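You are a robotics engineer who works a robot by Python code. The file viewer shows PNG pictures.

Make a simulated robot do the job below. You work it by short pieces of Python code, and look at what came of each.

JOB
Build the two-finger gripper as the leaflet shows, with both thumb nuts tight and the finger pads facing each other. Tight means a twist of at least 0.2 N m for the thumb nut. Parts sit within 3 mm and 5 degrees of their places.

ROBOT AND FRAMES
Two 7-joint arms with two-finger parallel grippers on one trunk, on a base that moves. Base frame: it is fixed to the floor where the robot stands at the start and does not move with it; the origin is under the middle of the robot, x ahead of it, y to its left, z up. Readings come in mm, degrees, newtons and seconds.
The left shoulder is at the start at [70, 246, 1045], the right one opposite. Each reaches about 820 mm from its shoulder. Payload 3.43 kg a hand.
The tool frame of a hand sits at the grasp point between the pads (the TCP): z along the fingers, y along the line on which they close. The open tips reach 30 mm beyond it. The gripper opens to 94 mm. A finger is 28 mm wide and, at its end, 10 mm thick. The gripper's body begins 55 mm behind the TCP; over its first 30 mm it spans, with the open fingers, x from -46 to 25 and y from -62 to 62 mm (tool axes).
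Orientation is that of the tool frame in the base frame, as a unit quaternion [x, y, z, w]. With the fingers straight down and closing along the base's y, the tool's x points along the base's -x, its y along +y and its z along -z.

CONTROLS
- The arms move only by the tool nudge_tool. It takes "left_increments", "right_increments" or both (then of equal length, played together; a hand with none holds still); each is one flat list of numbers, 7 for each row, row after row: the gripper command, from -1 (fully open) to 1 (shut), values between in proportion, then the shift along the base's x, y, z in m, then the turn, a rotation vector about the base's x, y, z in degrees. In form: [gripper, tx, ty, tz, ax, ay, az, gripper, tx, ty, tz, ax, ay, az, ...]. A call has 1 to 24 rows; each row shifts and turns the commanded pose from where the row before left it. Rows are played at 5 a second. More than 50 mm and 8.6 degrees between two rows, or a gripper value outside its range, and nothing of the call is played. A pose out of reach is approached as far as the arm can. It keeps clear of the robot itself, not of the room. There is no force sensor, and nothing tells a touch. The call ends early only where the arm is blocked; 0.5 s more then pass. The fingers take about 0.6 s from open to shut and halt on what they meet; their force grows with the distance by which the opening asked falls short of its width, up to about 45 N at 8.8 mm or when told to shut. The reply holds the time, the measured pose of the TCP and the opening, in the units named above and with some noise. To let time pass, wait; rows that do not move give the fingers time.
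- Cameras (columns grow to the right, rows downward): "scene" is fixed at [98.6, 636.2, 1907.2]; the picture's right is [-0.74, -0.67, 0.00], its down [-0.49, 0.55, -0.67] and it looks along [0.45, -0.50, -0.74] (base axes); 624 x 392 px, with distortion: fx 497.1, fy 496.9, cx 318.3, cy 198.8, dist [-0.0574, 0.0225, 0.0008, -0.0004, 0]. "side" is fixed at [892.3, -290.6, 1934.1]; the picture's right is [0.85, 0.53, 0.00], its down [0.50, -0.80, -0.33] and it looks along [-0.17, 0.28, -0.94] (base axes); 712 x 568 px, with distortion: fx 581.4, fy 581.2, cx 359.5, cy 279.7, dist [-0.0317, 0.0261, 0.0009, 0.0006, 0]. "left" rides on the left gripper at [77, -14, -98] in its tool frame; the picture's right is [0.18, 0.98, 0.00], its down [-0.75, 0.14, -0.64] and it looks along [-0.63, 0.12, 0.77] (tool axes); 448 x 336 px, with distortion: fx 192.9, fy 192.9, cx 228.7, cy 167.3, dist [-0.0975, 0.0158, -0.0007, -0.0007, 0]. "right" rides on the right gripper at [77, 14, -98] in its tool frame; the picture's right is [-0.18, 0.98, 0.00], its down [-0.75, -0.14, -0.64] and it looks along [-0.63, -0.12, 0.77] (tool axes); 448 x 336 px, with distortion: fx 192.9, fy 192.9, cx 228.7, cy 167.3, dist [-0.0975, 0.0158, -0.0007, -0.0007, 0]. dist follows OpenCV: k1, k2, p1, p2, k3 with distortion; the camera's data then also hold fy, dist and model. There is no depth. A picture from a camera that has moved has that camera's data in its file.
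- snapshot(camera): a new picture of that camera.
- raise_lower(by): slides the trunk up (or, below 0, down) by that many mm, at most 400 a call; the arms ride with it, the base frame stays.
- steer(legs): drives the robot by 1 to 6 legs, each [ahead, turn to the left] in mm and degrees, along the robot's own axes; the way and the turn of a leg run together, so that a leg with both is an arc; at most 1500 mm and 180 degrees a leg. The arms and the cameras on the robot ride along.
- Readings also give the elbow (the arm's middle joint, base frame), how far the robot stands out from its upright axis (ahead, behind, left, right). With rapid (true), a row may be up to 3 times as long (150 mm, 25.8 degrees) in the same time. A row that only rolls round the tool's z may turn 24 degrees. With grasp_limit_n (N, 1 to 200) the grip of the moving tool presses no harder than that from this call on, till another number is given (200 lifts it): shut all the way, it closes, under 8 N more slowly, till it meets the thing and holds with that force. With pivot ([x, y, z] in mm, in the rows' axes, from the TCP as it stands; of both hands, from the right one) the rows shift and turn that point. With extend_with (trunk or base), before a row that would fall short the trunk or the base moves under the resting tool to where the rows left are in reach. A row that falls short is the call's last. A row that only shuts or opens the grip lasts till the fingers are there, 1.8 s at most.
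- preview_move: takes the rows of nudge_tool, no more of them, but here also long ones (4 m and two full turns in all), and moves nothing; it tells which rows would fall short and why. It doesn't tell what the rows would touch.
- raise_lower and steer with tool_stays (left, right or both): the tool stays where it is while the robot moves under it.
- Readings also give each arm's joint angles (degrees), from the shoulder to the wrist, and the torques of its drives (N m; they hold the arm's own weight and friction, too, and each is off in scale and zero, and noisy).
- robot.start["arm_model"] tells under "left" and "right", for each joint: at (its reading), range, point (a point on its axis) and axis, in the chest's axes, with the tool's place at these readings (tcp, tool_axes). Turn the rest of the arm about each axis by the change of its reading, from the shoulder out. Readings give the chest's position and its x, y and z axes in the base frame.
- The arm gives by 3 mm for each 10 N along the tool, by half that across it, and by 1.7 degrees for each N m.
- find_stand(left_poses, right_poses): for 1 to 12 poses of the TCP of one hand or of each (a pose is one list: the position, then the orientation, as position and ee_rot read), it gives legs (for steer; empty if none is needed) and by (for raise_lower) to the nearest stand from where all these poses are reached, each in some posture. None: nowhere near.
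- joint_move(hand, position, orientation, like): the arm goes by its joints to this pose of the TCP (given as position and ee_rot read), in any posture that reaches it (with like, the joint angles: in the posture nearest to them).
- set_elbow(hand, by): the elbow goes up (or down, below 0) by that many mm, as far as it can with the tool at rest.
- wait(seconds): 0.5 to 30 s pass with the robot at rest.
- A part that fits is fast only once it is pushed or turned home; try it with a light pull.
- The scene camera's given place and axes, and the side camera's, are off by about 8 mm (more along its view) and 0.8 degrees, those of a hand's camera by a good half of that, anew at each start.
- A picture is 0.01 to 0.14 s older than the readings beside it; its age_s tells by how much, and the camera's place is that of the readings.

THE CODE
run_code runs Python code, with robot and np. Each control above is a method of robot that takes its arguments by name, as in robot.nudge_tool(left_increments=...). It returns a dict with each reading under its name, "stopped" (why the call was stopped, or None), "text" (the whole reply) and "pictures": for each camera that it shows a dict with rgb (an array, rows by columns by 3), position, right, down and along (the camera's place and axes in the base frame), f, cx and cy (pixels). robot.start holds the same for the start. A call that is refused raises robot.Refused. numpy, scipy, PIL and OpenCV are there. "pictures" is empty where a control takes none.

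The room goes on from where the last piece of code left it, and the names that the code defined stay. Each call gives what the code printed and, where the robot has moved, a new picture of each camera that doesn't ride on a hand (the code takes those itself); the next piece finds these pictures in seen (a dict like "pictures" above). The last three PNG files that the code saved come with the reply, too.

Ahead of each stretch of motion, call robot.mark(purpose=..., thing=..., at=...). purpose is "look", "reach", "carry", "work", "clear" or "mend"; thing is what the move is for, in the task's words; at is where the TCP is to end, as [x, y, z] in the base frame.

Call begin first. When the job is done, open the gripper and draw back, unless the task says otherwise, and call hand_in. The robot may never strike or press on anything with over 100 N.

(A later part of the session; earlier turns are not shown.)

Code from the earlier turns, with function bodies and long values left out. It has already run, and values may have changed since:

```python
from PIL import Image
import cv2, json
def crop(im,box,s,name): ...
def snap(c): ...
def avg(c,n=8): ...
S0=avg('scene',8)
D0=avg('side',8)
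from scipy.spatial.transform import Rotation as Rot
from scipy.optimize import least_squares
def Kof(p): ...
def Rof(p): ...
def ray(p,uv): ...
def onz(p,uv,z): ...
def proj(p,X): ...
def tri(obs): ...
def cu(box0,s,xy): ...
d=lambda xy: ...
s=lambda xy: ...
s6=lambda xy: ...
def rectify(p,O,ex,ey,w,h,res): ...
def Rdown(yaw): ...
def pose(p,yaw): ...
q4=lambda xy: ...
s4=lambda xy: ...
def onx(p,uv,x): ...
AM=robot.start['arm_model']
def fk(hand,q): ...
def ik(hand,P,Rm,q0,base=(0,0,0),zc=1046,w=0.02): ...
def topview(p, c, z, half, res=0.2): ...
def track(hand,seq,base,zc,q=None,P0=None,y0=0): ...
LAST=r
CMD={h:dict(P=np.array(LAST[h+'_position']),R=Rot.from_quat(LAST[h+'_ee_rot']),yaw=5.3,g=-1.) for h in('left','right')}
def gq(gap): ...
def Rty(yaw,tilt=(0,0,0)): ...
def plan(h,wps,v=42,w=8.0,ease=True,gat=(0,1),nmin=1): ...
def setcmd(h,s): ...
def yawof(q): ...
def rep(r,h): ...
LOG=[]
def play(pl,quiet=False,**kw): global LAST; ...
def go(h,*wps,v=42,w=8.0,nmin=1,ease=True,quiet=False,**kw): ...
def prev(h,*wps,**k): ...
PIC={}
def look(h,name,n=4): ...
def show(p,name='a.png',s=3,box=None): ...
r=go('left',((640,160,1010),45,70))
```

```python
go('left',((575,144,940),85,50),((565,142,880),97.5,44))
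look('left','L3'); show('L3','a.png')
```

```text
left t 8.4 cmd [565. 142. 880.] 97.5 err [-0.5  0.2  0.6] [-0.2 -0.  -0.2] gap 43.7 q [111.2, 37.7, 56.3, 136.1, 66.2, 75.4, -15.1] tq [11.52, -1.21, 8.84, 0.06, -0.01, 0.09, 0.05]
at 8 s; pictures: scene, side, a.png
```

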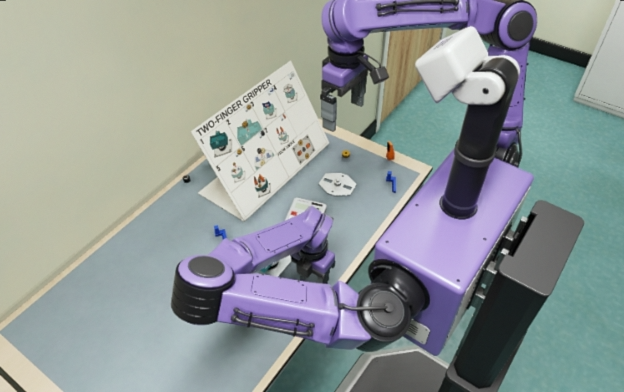

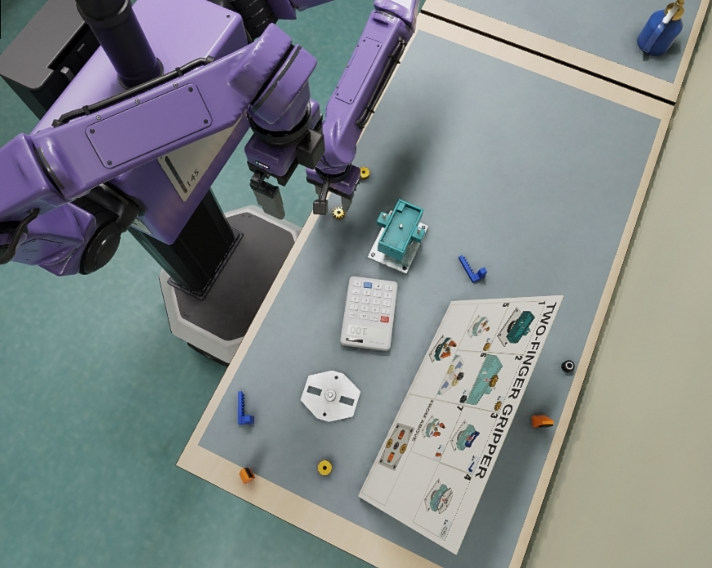

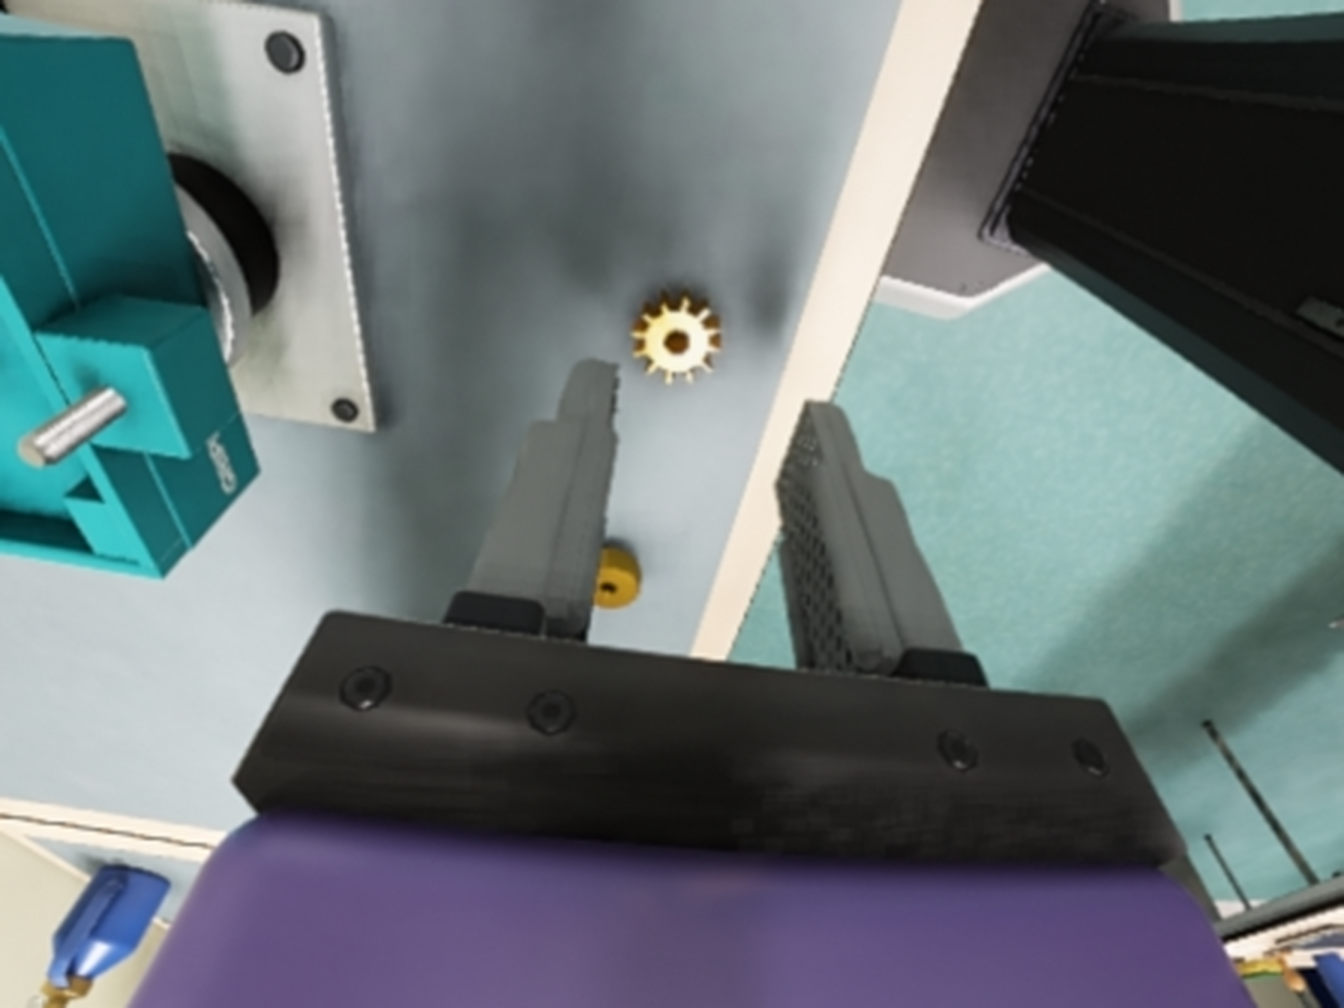

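```python
NOM={}
for h in('left','right'):
    p=robot.start['pictures'][h]; 
sg={'left':-1,'right':1}
def nomcam(h):
    Rs=[];ts=[]
    for p in [v for v in PIC.values() if v['hand']==h]+[dict(robot.start['pictures'][h],read=robot.start)]:
        R=Rot.from_quat(p['read'][h+'_ee_rot']); Rs.append((R.inv()*Rot.from_matrix(Rof(p).T)).as_quat()); ts.append(R.inv().apply(p['position']-np.array(p['read'][h+'_position'])))
    return Rot.from_quat(Rs),np.array(ts)
for h in('left','right'):
    a,t=nomcam(h); print(h,a.mean().as_matrix().T.round(4).tolist(),t, np.degrees((a*a.mean().inv()).as_rotvec()))
for k,p in PIC.items():
    h=p['hand'];rd=p['read'];P,R,_=fk(h,rd[h+'_joint angles']);A=np.array(rd['chest axes']).T
    print(k,A@P+rd['chest position']-p['cmd']['P'],np.array(rd[h+'_position'])-p['cmd']['P'],np.degrees((Rot.from_matrix(A@R)*p['cmd']['R'].inv()).as_rotvec()))
def grid(items,name,half=14,s=10,cols=6):
    """items: (pic,(u,v),label): zoomed tiles with a cross at (u,v)"""
    T=[]
    for p,uv,lab in items:
        if isinstance(p,str): p=PIC[p]
        n=2*half*s; M=np.array([[1/s,0,uv[0]-half],[0,1/s,uv[1]-half]])
        t=cv2.warpAffine(p['rgb'],M,(n,n),flags=cv2.INTER_CUBIC|cv2.WARP_INVERSE_MAP)
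        c=half*s
        for a,b in(((c-9,c),(c-3,c)),((c+3,c),(c+9,c)),((c,c-9),(c,c-3)),((c,c+3),(c,c+9))): cv2.line(t,a,b,(255,0,0),1)
        cv2.putText(t,lab,(3,14),0,.5,(255,0,255),1); t[-1]=0;t[:,-1]=0; T.append(t)
    while len(T)%cols: T.append(np.zeros_like(T[0]))
    Image.fromarray(np.vstack([np.hstack(T[i:i+cols]) for i in range(0,len(T),cols)])).save(name)
PIC['S0']=dict(S0,hand='scene');PIC['D0']=dict(D0,hand='side')
t3=lambda x,y:cu((0,0),3,(x,y))
OBS={
'L1':{'pinion':t3(554,65),'nutA':t3(709,105),'bNR':t3(476,213),'bNL':t3(606,232),'bFL':t3(601,319),'blue':t3(391,229),'red':t3(338,297),'cH1':t3(170,229),'cH2':t3(92,232),'pin':t3(518,302),'leafBL':None},
'L2':{'pinion':t3(798,116),'nutA':t3(905,313),'bNR':t3(538,181),'bNL':t3(683,333),'blue':t3(391,95),'red':t3(217,111),'studN':t3(589,346),'hFR':t3(397,334),'hFL':t3(584,485),'pNR':t3(538,152),'pNL':t3(705,334)},
'L3':{'pinion':t3(677,342),'nutA':t3(608,588),'bNR':t3(283,51),'bNL':t3(344,409),'studN':t3(32,454),'hNL':t3(163,577),'pNR':t3(321,14),'pNL':t3(374,430)},
'R1':{'pinion':t3(879,70),'nutA':t3(1013,57),'bNR':t3(821,216),'bNL':t3(933,195),'bFR':t3(827,292),'blue':t3(752,253),'red':t3(711,326),'cH1':t3(562,316),'cH2':t3(500,341),'nutB':t3(440,397),'pin':t3(903,270)},
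}
d=lambda xy:cu((310,150),7,xy); s=lambda xy:cu((200,200),8,xy)
OBS['D0']={'nutA':d((375,155)),'pinion':d((201,436)),'bNR':d((440,733)),'bFL':d((795,541)),'bFR':d((661,826)),'blue':d((405,946)),'red':(384.3,319.3),'pin':d((637,527)),'studN':d((520,452)),'studF':d((765,555)),'cH1':cu((215,355),8,(971,179)),'cH2':cu((215,355),8,(876,474)),'nutB':cu((215,355),8,(878,901))}
OBS['S0']={'nutA':s((670,945)),'pinion':s((896,714)),'bNR':s((733,443)),'bFL':s((377,551)),'bNL':s((547,655)),'blue':s((805,282)),'red':s((750,107)),'pin':s((538,352)),'studN':s((624,378)),'studF':s((442,274)),'cH1':cu((305,125),10,(273,664)),'cH2':cu((305,125),10,(377,511)),'nutB':cu((305,125),10,(409,281))}
del OBS['L1']['leafBL']
grid([(k,uv,k+' '+n) for k in('L1','L2','L3') for n,uv in OBS[k].items()],'a.png',half=10,s=12)
grid([(k,uv,k+' '+n) for k in('R1','D0','S0') for n,uv in OBS[k].items()],'b.png',half=8,s=12,cols=8)
```

```text
left [[0.1842, 0.9829, -0.0007], [-0.7543, 0.1409, -0.6413], [-0.6302, 0.1187, 0.7673]] [[ 78.67 -13.32 -97.39]
 [ 77.61 -14.45 -99.48]
 [ 76.16 -13.15 -97.69]
 [ 78.3  -12.4  -98.8 ]] [[ 0.11  0.07 -0.07]
 [-0.15  0.01  0.07]
 [ 0.   -0.05 -0.02]
 [ 0.03 -0.04  0.03]]
right [[-0.184, 0.9829, -0.0006], [-0.7538, -0.1415, -0.6417], [-0.6309, -0.1176, 0.7669]] [[ 76.29  13.47 -96.  ]
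 [ 76.7   16.   -97.4 ]] [[ 0.01  0.09 -0.04]
 [-0.01 -0.09  0.04]]
L1 [-1.21  0.47 -0.89] [-0.5 -0.3 -0.1] [-0.06 -0.06 -0.04]
R1 [-0.58 -0.82 -1.03] [-0.7  0.2  0.2] [ 0.03 -0.05  0.04]
L2 [-1.85  1.05 -0.86] [-0.8  0.1 -1.1] [ 0.03 -0.2   0.12]
L3 [-1.39  1.   -0.26] [-0.5  0.2  0.6] [-0.11  0.   -0.2 ]
at 8 s; pictures: a.png, b.png
```

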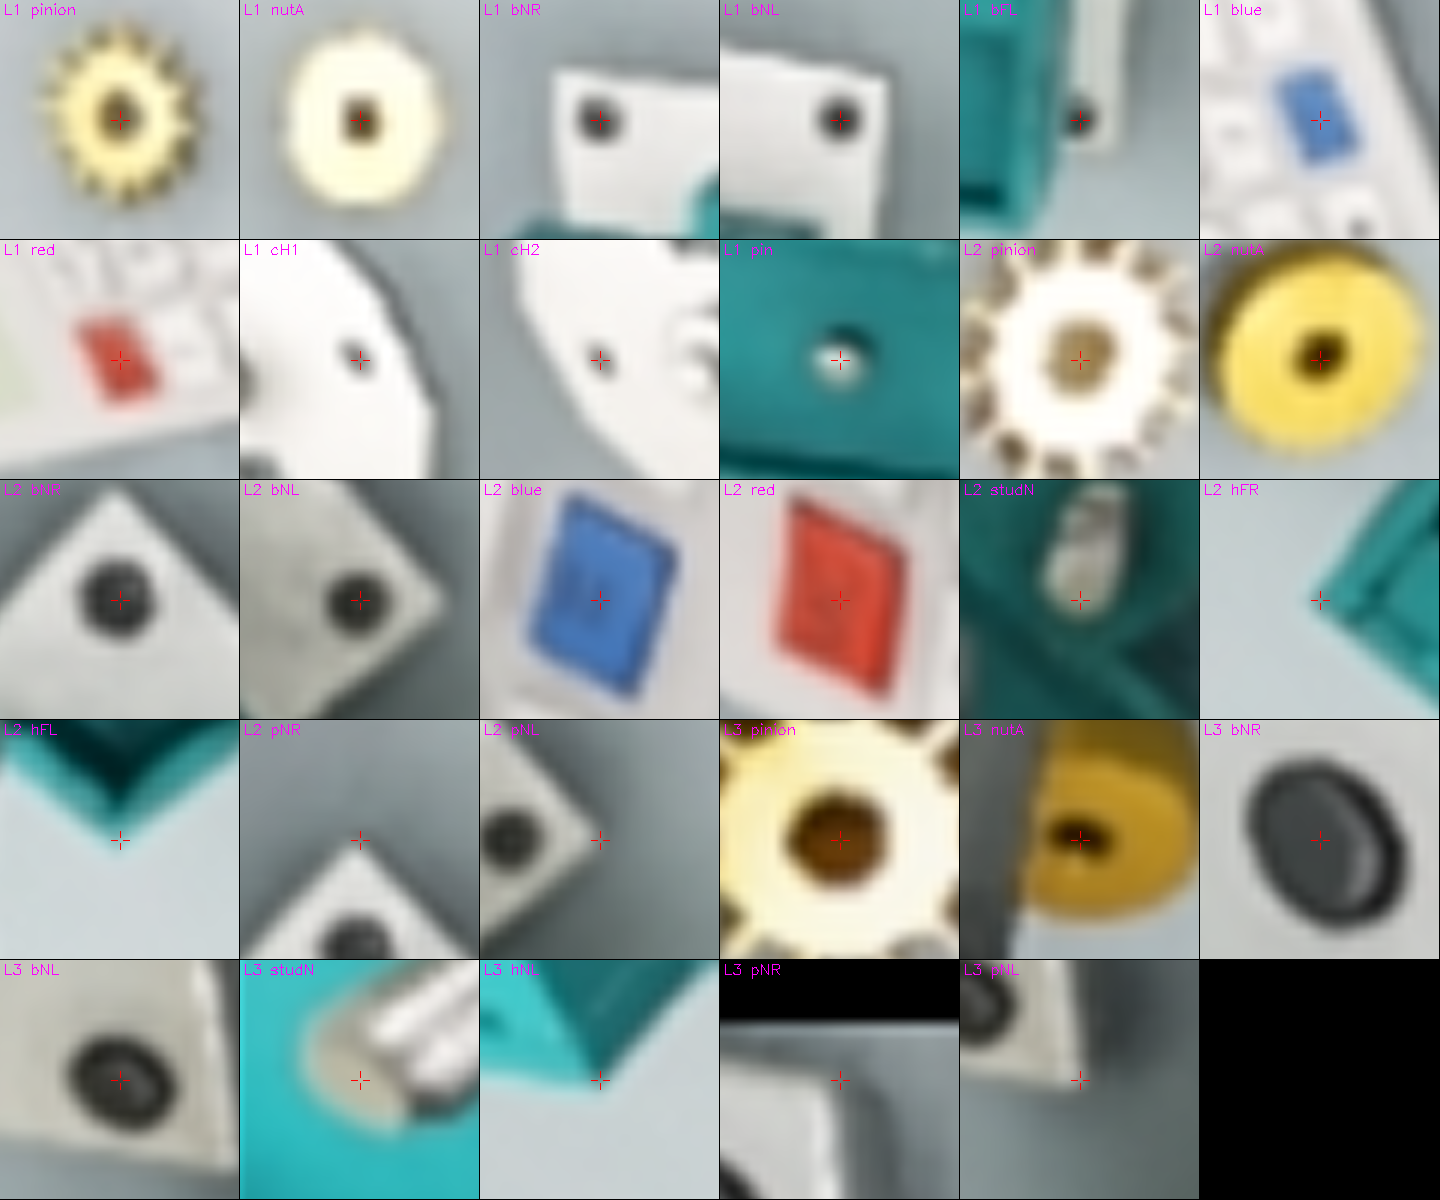

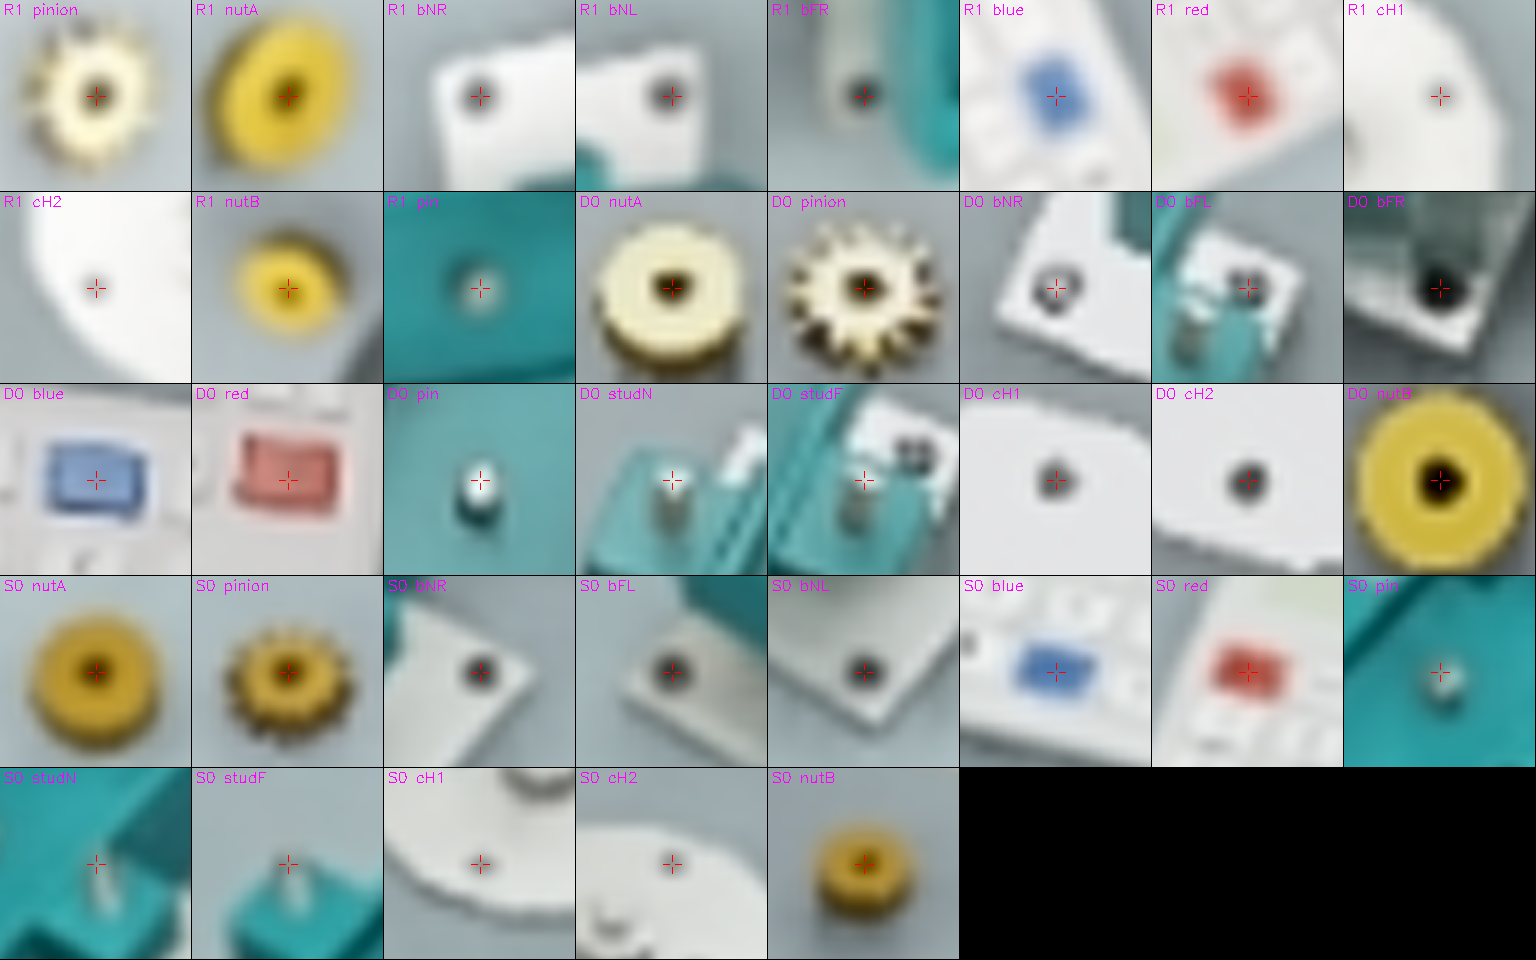

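```python
def adj(k,n,dx,dy,s=12): OBS[k][n]=(OBS[k][n][0]+dx/s,OBS[k][n][1]+dy/s)
adj('L1','cH1',-3,-3);adj('L1','pinion',0,-2);adj('L1','red',-2,0);adj('L1','bNR',-2,0);adj('L1','blue',-1,-2);adj('L1','pin',-2,3)
adj('L2','pinion',2,-3);adj('L2','nutA',0,-3);adj('L2','bNR',-2,0);adj('L2','bNL',-2,4);adj('L2','blue',2,-3);adj('L2','red',2,-3);adj('L2','studN',-4,-15);adj('L2','hFR',-8,0);adj('L2','hFL',-1,8);adj('L2','pNR',-4,0)
adj('L3','pinion',-3,0);adj('L3','bNR',6,4);adj('L3','bNL',2,4);adj('L3','studN',-3,-4);adj('L3','hNL',2,12);adj('L3','pNR',-8,10);adj('L3','pNL',4,12)
adj('R1','bNL',-3,-1);adj('R1','pinion',2,-1);adj('S0','studN',4,4);adj('S0','studF',2,6);adj('S0','pin',2,2)
FT={'L1':{'pn':t3(903,416),'pf':t3(864,497),'mn':t3(511,347)},'L2':{'pn':t3(856,409),'pf':t3(821,490),'mn':t3(561,353)},'L3':{'pn':t3(806,401),'pf':t3(776,483),'mn':t3(617,363)},
'R1':{'mn':t3(497,398),'mf':t3(534,480),'pn':t3(903,328),'pf':t3(897,425)}}
grid([(k,uv,k+' '+n) for k in FT for n,uv in FT[k].items()],'a.png',half=20,s=8,cols=5)
```

```text
at 8 s; pictures: a.png
```

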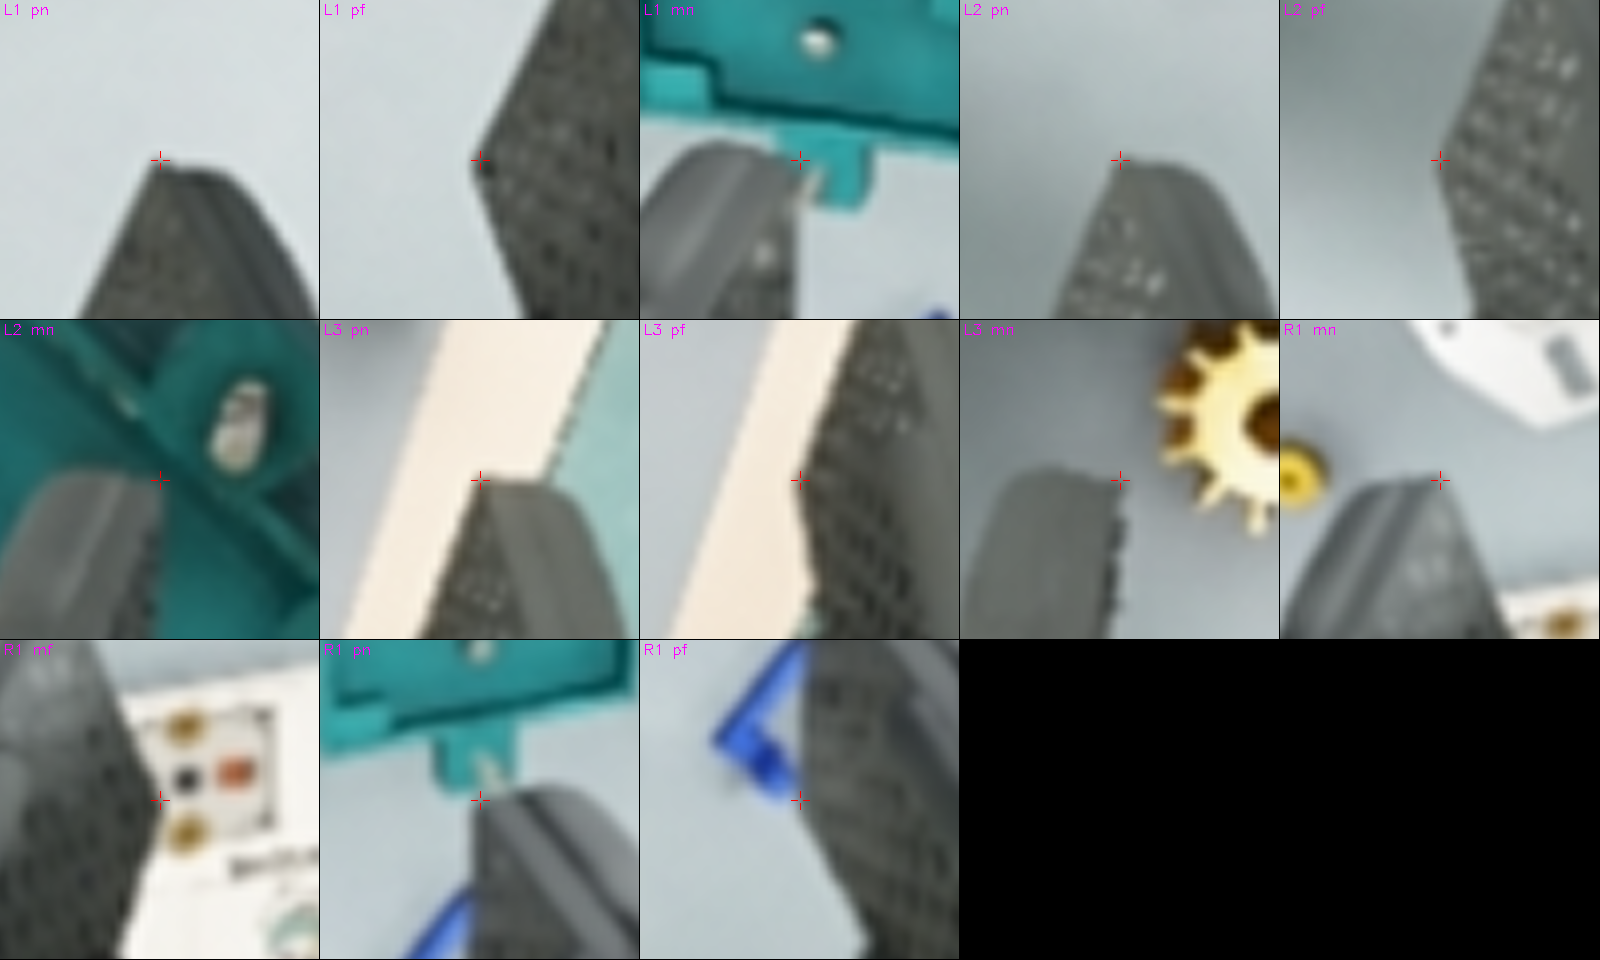

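```python
def adjf(k,n,dx,dy,s=8): FT[k][n]=(FT[k][n][0]+dx/s,FT[k][n][1]+dy/s)
adjf('L1','pn',-6,1);adjf('L1','pf',-7,6);adjf('L1','mn',4,4);adjf('L2','pn',-3,-1);adjf('L2','pf',-5,8);adjf('L2','mn',5,2);adjf('L3','pn',-2,-2);adjf('L3','pf',-5,8);adjf('L3','mn',2,3)
adjf('R1','mn',5,-2);adjf('R1','mf',6,8);adjf('R1','pn',-6,-4);adjf('R1','pf',-3,8)
CN={'left':(Rot.from_matrix(np.array([[0.1842,0.9829,-0.0005],[-0.7541,0.1411,-0.6415],[-0.6305,0.1183,0.7671]]).T),np.array([77,-14,-98.])),
    'right':(Rot.from_matrix(np.array([[-0.1842,0.9829,0.0],[-0.7541,-0.1411,-0.6415],[-0.6305,-0.1183,0.7671]]).T),np.array([77,14,-98.]))}
def toolmeas(p):
    h=p['hand'];rd=p['read'];Rc,tc=CN[h]
    R1=Rot.from_matrix(Rof(p).T)*Rc.inv(); R2=Rot.from_quat(rd[h+'_ee_rot'])
    R=Rot.concatenate([R1,R2]).mean()
    P=(p['position']-R.apply(tc)+np.array(rd[h+'_position']))/2
    return R,P
def projc(p,c):
    x=c[...,0]/c[...,2];y=c[...,1]/c[...,2];k1,k2,p1,p2,k3=p['dist'];r2=x*x+y*y
    f=1+k1*r2+k2*r2*r2+k3*r2**3
    return np.stack([(x*f+2*p1*x*y+p2*(r2+2*x*x))*p['f']+p['cx'],(y*f+p1*(r2+2*y*y)+2*p2*x*y)*p['fy']+p['cy']],-1)
PT={};CAL={};PD={};FP=np.array([12.,30.,0.])
EXTRA=[]
def BA(verbose=True):
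    global FP
    names=sorted({n for k in OBS for n in OBS[k] if sum(n in OBS[j] for j in OBS)>=2})
    for n in names:
        if n not in PT: PT[n]=tri([(PIC[k],np.array(OBS[k][n])) for k in OBS if n in OBS[k]])[0]
    cams=['left','right','scene','side']; hp=[k for k in OBS if PIC[k]['hand'] in('left','right')]
    TM={k:toolmeas(PIC[k]) for k in hp}; TM={k:(v[0].as_matrix(),v[1]) for k,v in TM.items()}
    x0=np.r_[np.concatenate([CAL.get(c,np.zeros(6)) for c in cams]),FP,np.concatenate([PD.get(k,np.zeros(6)) for k in hp]),np.concatenate([PT[n] for n in names])]
    def un(x):
        return dict(zip(cams,x[:24].reshape(4,6))),x[24:27],dict(zip(hp,x[27:27+6*len(hp)].reshape(-1,6))),dict(zip(names,x[27+6*len(hp):].reshape(-1,3)))
    rv=lambda v:cv2.Rodrigues(np.radians(v))[0]
    CNm={h:CN[h][0].as_matrix() for h in CN}; R0={k:Rof(PIC[k]).T for k in OBS}
    def f(x,lab=None):
        C,fp,D,X=un(x);res=[]
        for c in cams: res.append(C[c]/(np.r_[[3.]*3,[.4]*3] if c in CN else np.r_[[8.]*3,[.8]*3]))
        res.append((fp-[12,30,0])/[3,.5,.5])
        HC={h:(rv(C[h][3:])@CNm[h],CN[h][1]+C[h][:3]) for h in CN}
        for k in OBS:
            p=PIC[k];h=p['hand']
            if h in CN:
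                res.append(D[k]/np.r_[[.55]*3,[.07]*3])
                Rt=rv(D[k][3:])@TM[k][0];Pt=TM[k][1]+D[k][:3]
                R=Rt@HC[h][0];P=Pt+Rt@HC[h][1]
            else: R=rv(C[h][3:])@R0[k];P=p['position']+C[h][:3]
            ns=[n for n in OBS[k] if n in X]
            if ns:
                e=projc(p,(np.array([X[n] for n in ns])-P)@R)-np.array([OBS[k][n] for n in ns]); res.append(e.ravel()/.3)
                if lab is not None: lab+=[(k,n,v) for n,v in zip(ns,e)]
        for k in FT:
            p=PIC[k];h=p['hand'];g=p['read'][h+'_finger_gap']/2+fp[2]
            Q=np.array([[fp[0]*(1 if n[1]=='n' else -1),g*(1 if n[0]=='p' else -1),fp[1]] for n in FT[k]])
            e=projc(p,(Q-HC[h][1])@HC[h][0])-np.array(list(FT[k].values())); res.append(e.ravel()/.5)
            if lab is not None: lab+=[(k,n,v) for n,v in zip(FT[k],e)]
        for fn in EXTRA: res.append(np.atleast_1d(fn(X)))
        return np.concatenate(res)
    s=least_squares(f,x0,loss='soft_l1',f_scale=2,x_scale='jac')
    C,FP,D,X=un(s.x);CAL.update(C);PD.update(D);PT.update(X)
    cov=np.linalg.pinv(s.jac.T@s.jac);sd=un(np.sqrt(np.diag(cov)))
    lab=[];f(s.x,lab)
    print('rms',np.sqrt(np.mean([v@v/2 for _,_,v in lab])),'big',[(k,n,v.round(1)) for k,n,v in lab if np.linalg.norm(v)>.8])
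    if verbose:
        for c in cams: print(c,C[c],sd[0][c])
        print('fp',FP,sd[1])
        for k in hp[-6:]: print(k,D[k],'tcp-cmd',TM[k][1]+D[k][:3]-PIC[k]['cmd']['P'])
        for n in names: print(n,X[n],sd[3][n])
def handeye(h): return Rot.from_rotvec(np.radians(CAL[h][3:]))*CN[h][0],CN[h][1]+CAL[h][:3]
def toolpose(k):
    R,P=toolmeas(PIC[k]); D=PD.get(k,np.zeros(6)); return Rot.from_rotvec(np.radians(D[3:]))*R,P+D[:3]
def mk(p,R,P):
    M=R.as_matrix(); q=dict(p); q.update(position=np.array(P),right=M[:,0],down=M[:,1],along=M[:,2]); return q
def cam(k):
    p=PIC[k] if isinstance(k,str) else k;h=p['hand']
    if h in CN:
        Rt,Pt=toolpose(k);Rc,tc=handeye(h); return mk(p,Rt*Rc,Pt+Rt.apply(tc))
    return mk(p,Rot.from_rotvec(np.radians(CAL[h][3:]))*Rot.from_matrix(Rof(p).T),p['position']+CAL[h][:3])
def camtool(k):
    p=PIC[k]; return mk(p,*handeye(p['hand']))
BA()
```

```text
rms 0.1643937692381935 big [('S0', 'studN', array([ 0. , -0.8]))]
left [ 0.35 -3.64  4.3   0.48 -0.1  -0.21] [0.72 0.45 0.98 0.14 0.14 0.15]
right [-3.08 -4.9   4.33 -0.37 -0.22 -0.07] [0.71 0.48 0.92 0.13 0.14 0.15]
scene [ 4.9  -0.95  0.46  0.14 -0.21 -0.34] [5.28 3.94 5.7  0.22 0.28 0.17]
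side [-1.65 -3.2   4.21 -0.19 -0.4  -0.24] [5.1  5.25 4.12 0.26 0.26 0.17]
fp [13.69 29.82  0.86] [0.16 0.5  0.28]
L1 [ 0.42 -0.1   0.06 -0.01 -0.04 -0.  ] tcp-cmd [-0.99 -0.16 -0.38]
L2 [-0.57  0.3   0.11  0.01  0.03  0.01] tcp-cmd [-1.47  0.05 -0.25]
L3 [-0.   -0.2  -0.19 -0.01 -0.01 -0.01] tcp-cmd [-0.99  0.37  0.27]
R1 [ 0.11  0.03 -0.01  0.01 -0.01  0.01] tcp-cmd [-0.24  0.02 -0.83]
bFL [743.68 205.65 810.18] [0.84 1.02 1.89]
bFR [756.05 103.91 812.54] [0.9  1.17 2.84]
bNL [672.59 196.31 809.88] [0.61 0.88 1.64]
bNR [685.14  95.52 809.82] [0.67 0.7  1.71]
blue [711.94  31.64 814.45] [0.79 0.75 1.96]
cH1 [ 758.24 -159.47  807.26] [1.24 1.1  2.54]
cH2 [ 777.13 -230.57  807.31] [1.44 1.32 2.75]
nutA [567.89 247.24 815.38] [0.58 0.91 1.48]
nutB [ 830.76 -311.99  815.64] [1.79 1.65 3.13]
pNL [662.46 203.07 809.49] [0.78 1.32 2.15]
pNR [677.82  86.25 807.44] [1.07 0.69 2.47]
pin [713.65 150.43 888.82] [0.71 0.8  1.66]
pinion [572.71 139.12 810.81] [0.51 0.74 1.61]
red [779.14 -12.69 817.68] [1.01 0.86 2.04]
studF [750.7  155.95 903.39] [0.89 1.   1.8 ]
studN [677.78 145.61 906.35] [0.62 0.72 1.28]
at 8 s; pictures: none, as the robot has not moved
```

```python
def tv(p,c,z,half,res=0.1,step=5,ang=0,lines=True):
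    """top view about c, up = direction ang (deg), left = ang+90; ticks in mm from c"""
    a=np.radians(ang);e1=np.array([np.cos(a),np.sin(a),0]);e2=np.array([-np.sin(a),np.cos(a),0])
    im=np.ascontiguousarray(rectify(p,np.array([c[0],c[1],z])+half*(e1+e2),-e2,-e1,2*half,2*half,res))
    ov=im.copy();n=im.shape[0]
    for v in np.arange(-(half//step)*step,half+.01,step):
        i=int(round((half-v)/res-.5)); col=(255,0,0) if v==0 else (255,255,0)
        if lines: cv2.line(ov,(i,0),(i,n),col,1);cv2.line(ov,(0,i),(n,i),col,1)
    im=cv2.addWeighted(im,.65,ov,.35,0)
    for v in np.arange(-(half//step)*step,half+.01,step):
        i=int(round((half-v)/res-.5)); cv2.putText(im,'%d'%v,(i-8,12),0,.4,(255,0,255),1);cv2.putText(im,'%d'%v,(0,i+4),0,.4,(255,0,255),1)
    return im
def save(ims,name='a.png',cols=None):
    cols=cols or len(ims); ims=list(ims)
    while len(ims)%cols: ims.append(np.zeros_like(ims[0]))
    Image.fromarray(np.vstack([np.hstack(ims[i:i+cols]) for i in range(0,len(ims),cols)])).save(name)
c=PT['pinion']
save([tv(cam('L3'),c,c[2],22,.05),tv(cam('L2'),c,c[2],22,.05)])
print(cam('L3')['position']-c)
show('L3','b.png',14,(195,85,255,140))
```

```text
[ 18.61 -70.97 163.37]
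at 8 s; pictures: a.png, b.png
```

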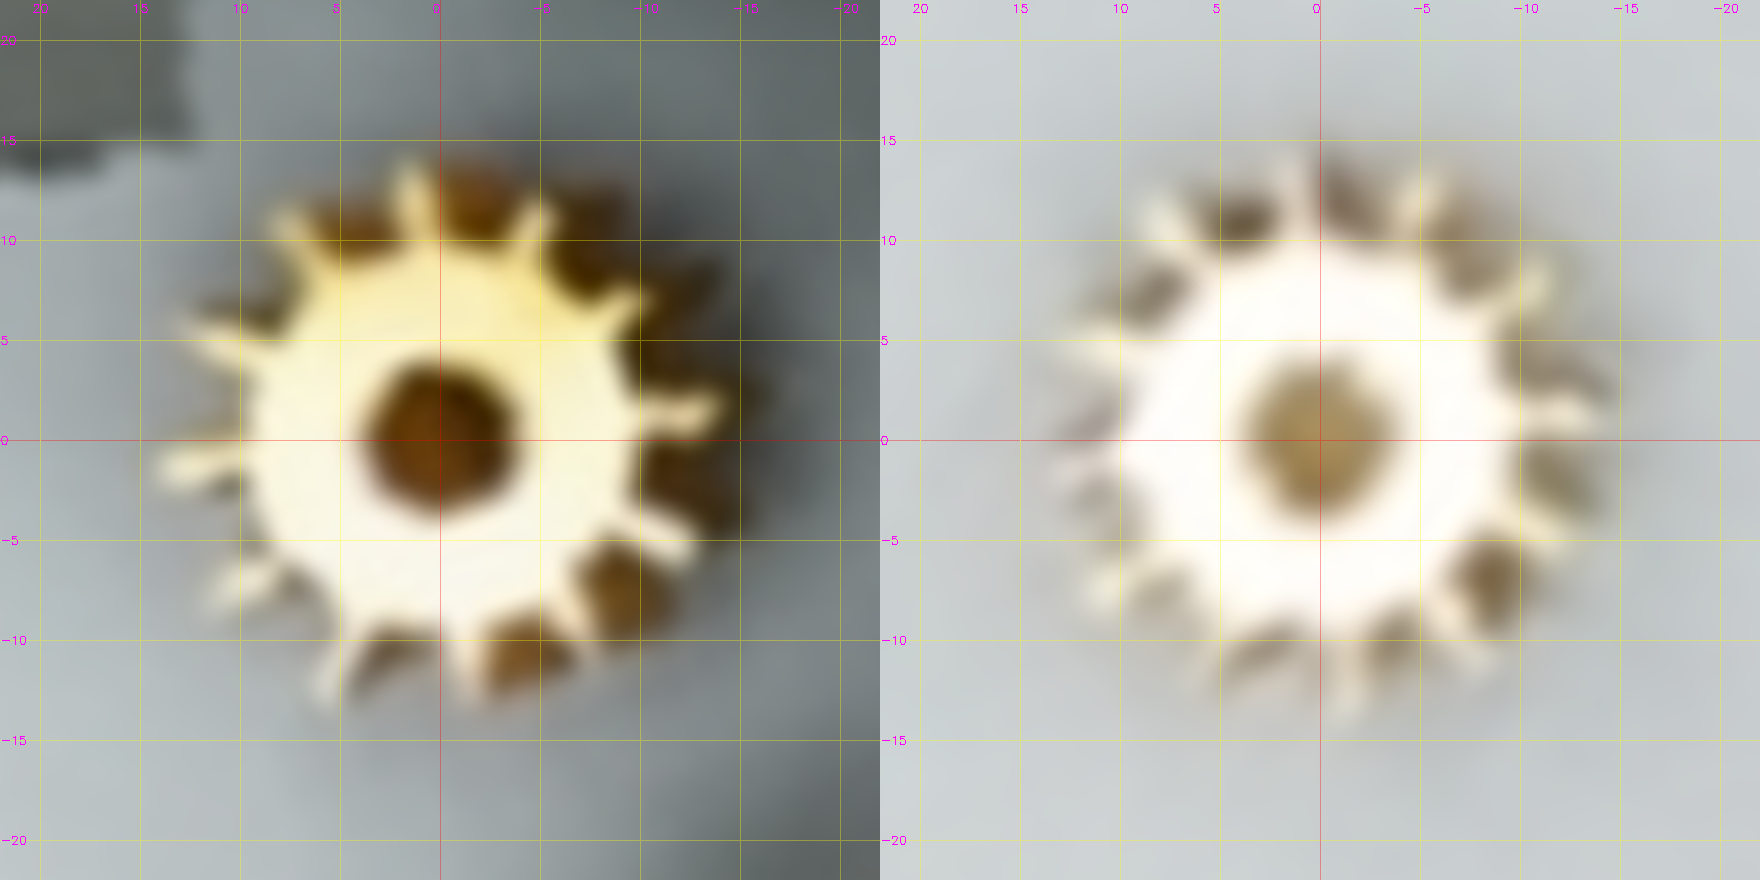

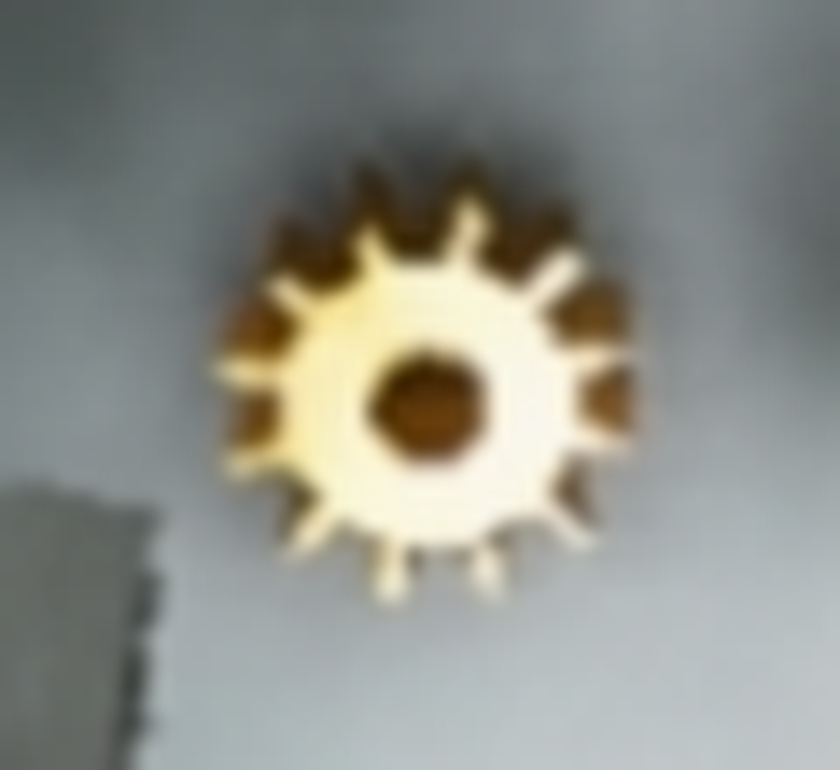

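```python
go('left',((573.6,138.9,855),111),((573.6,138.9,835),111),v=25)
look('left','L4'); show('L4','a.png')
ct=camtool('L4')
save([tv(ct,(0,0),23.8,30,.07)],'b.png')
```

```text
left t 9.7 cmd [573.6 138.9 835. ] 111.0 err [-1.   1.2  0.6] [-0.1  0.1 -0.4] gap 43.7 q [103.7, 34.8, 54.3, 131.2, 59.8, 72.7, 0.5] tq [11.92, -0.61, 8.52, 0.75, -0.14, -0.08, 0.14]
at 10 s; pictures: scene, side, a.png, b.png
```

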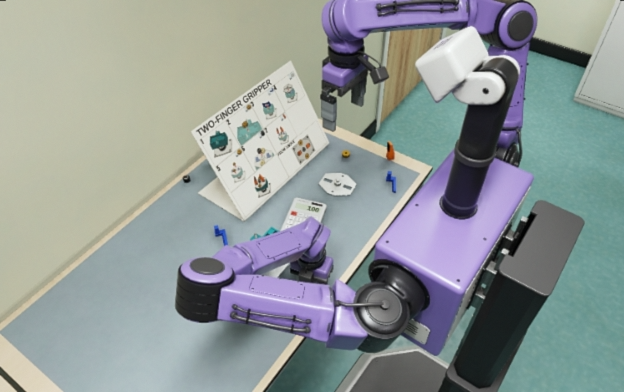

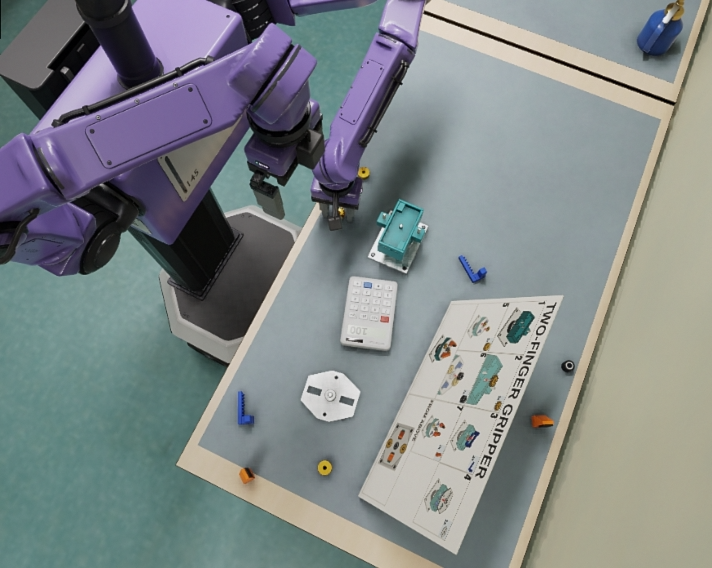

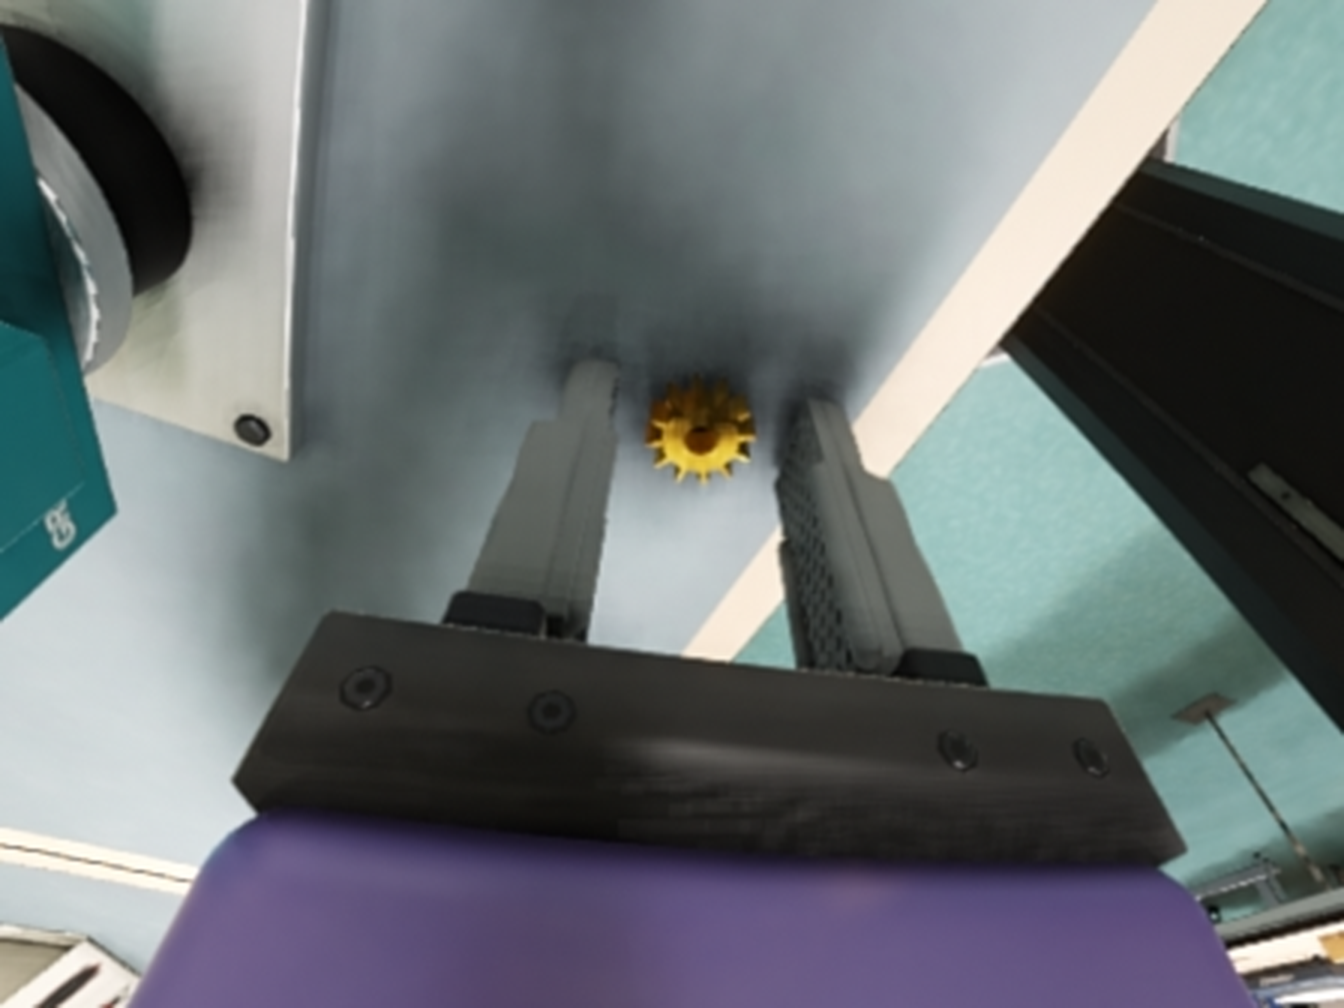

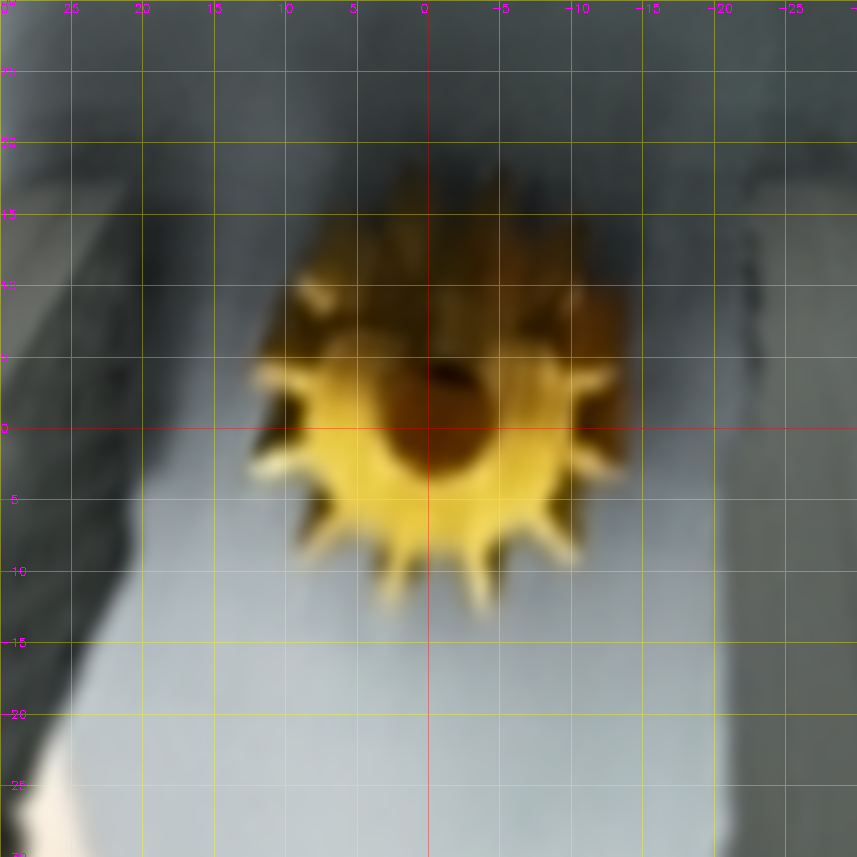

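```python
def grip(h,gap,**kw): return go(h,(None,None,gap),**kw)
grip('left',0,grasp_limit_n=30)
look('left','L5')
robot.mark(purpose='carry',thing='pinion',at=[714,150,913])
go('left',((574,139,880),115),((600,142,950),135),((690,148,960),175),((714.5,150.3,945),187.1))
look('left','L6'); show('L6','a.png')
save([tv(camtool(k),(0,0),23.8,30,.07) for k in('L5','L6')],'b.png')
```

```text
left t 11.1 cmd [573.6 138.9 835. ] 111.0 err [-0.8  1.3  0.8] [-0.   0.2  0.2] gap 25.6 q [103.7, 34.9, 54.3, 131.2, 59.8, 72.7, 0.9] tq [12.99, -0.03, 8.91, 1.21, 0.01, 0.1, 0.07] 
left t 14.0 cmd [714.5 150.3 945. ] 187.1 err [-1.9 -0.8 -0.6] [0.2 0.  0. ] gap 25.6 q [108.4, 34.3, 68.0, 107.3, 75.0, 89.6, 43.9] tq [15.25, -0.37, 10.71, -1.59, -0.01, -0.06, 0.15]
at 14 s; pictures: scene, side, a.png, b.png
```

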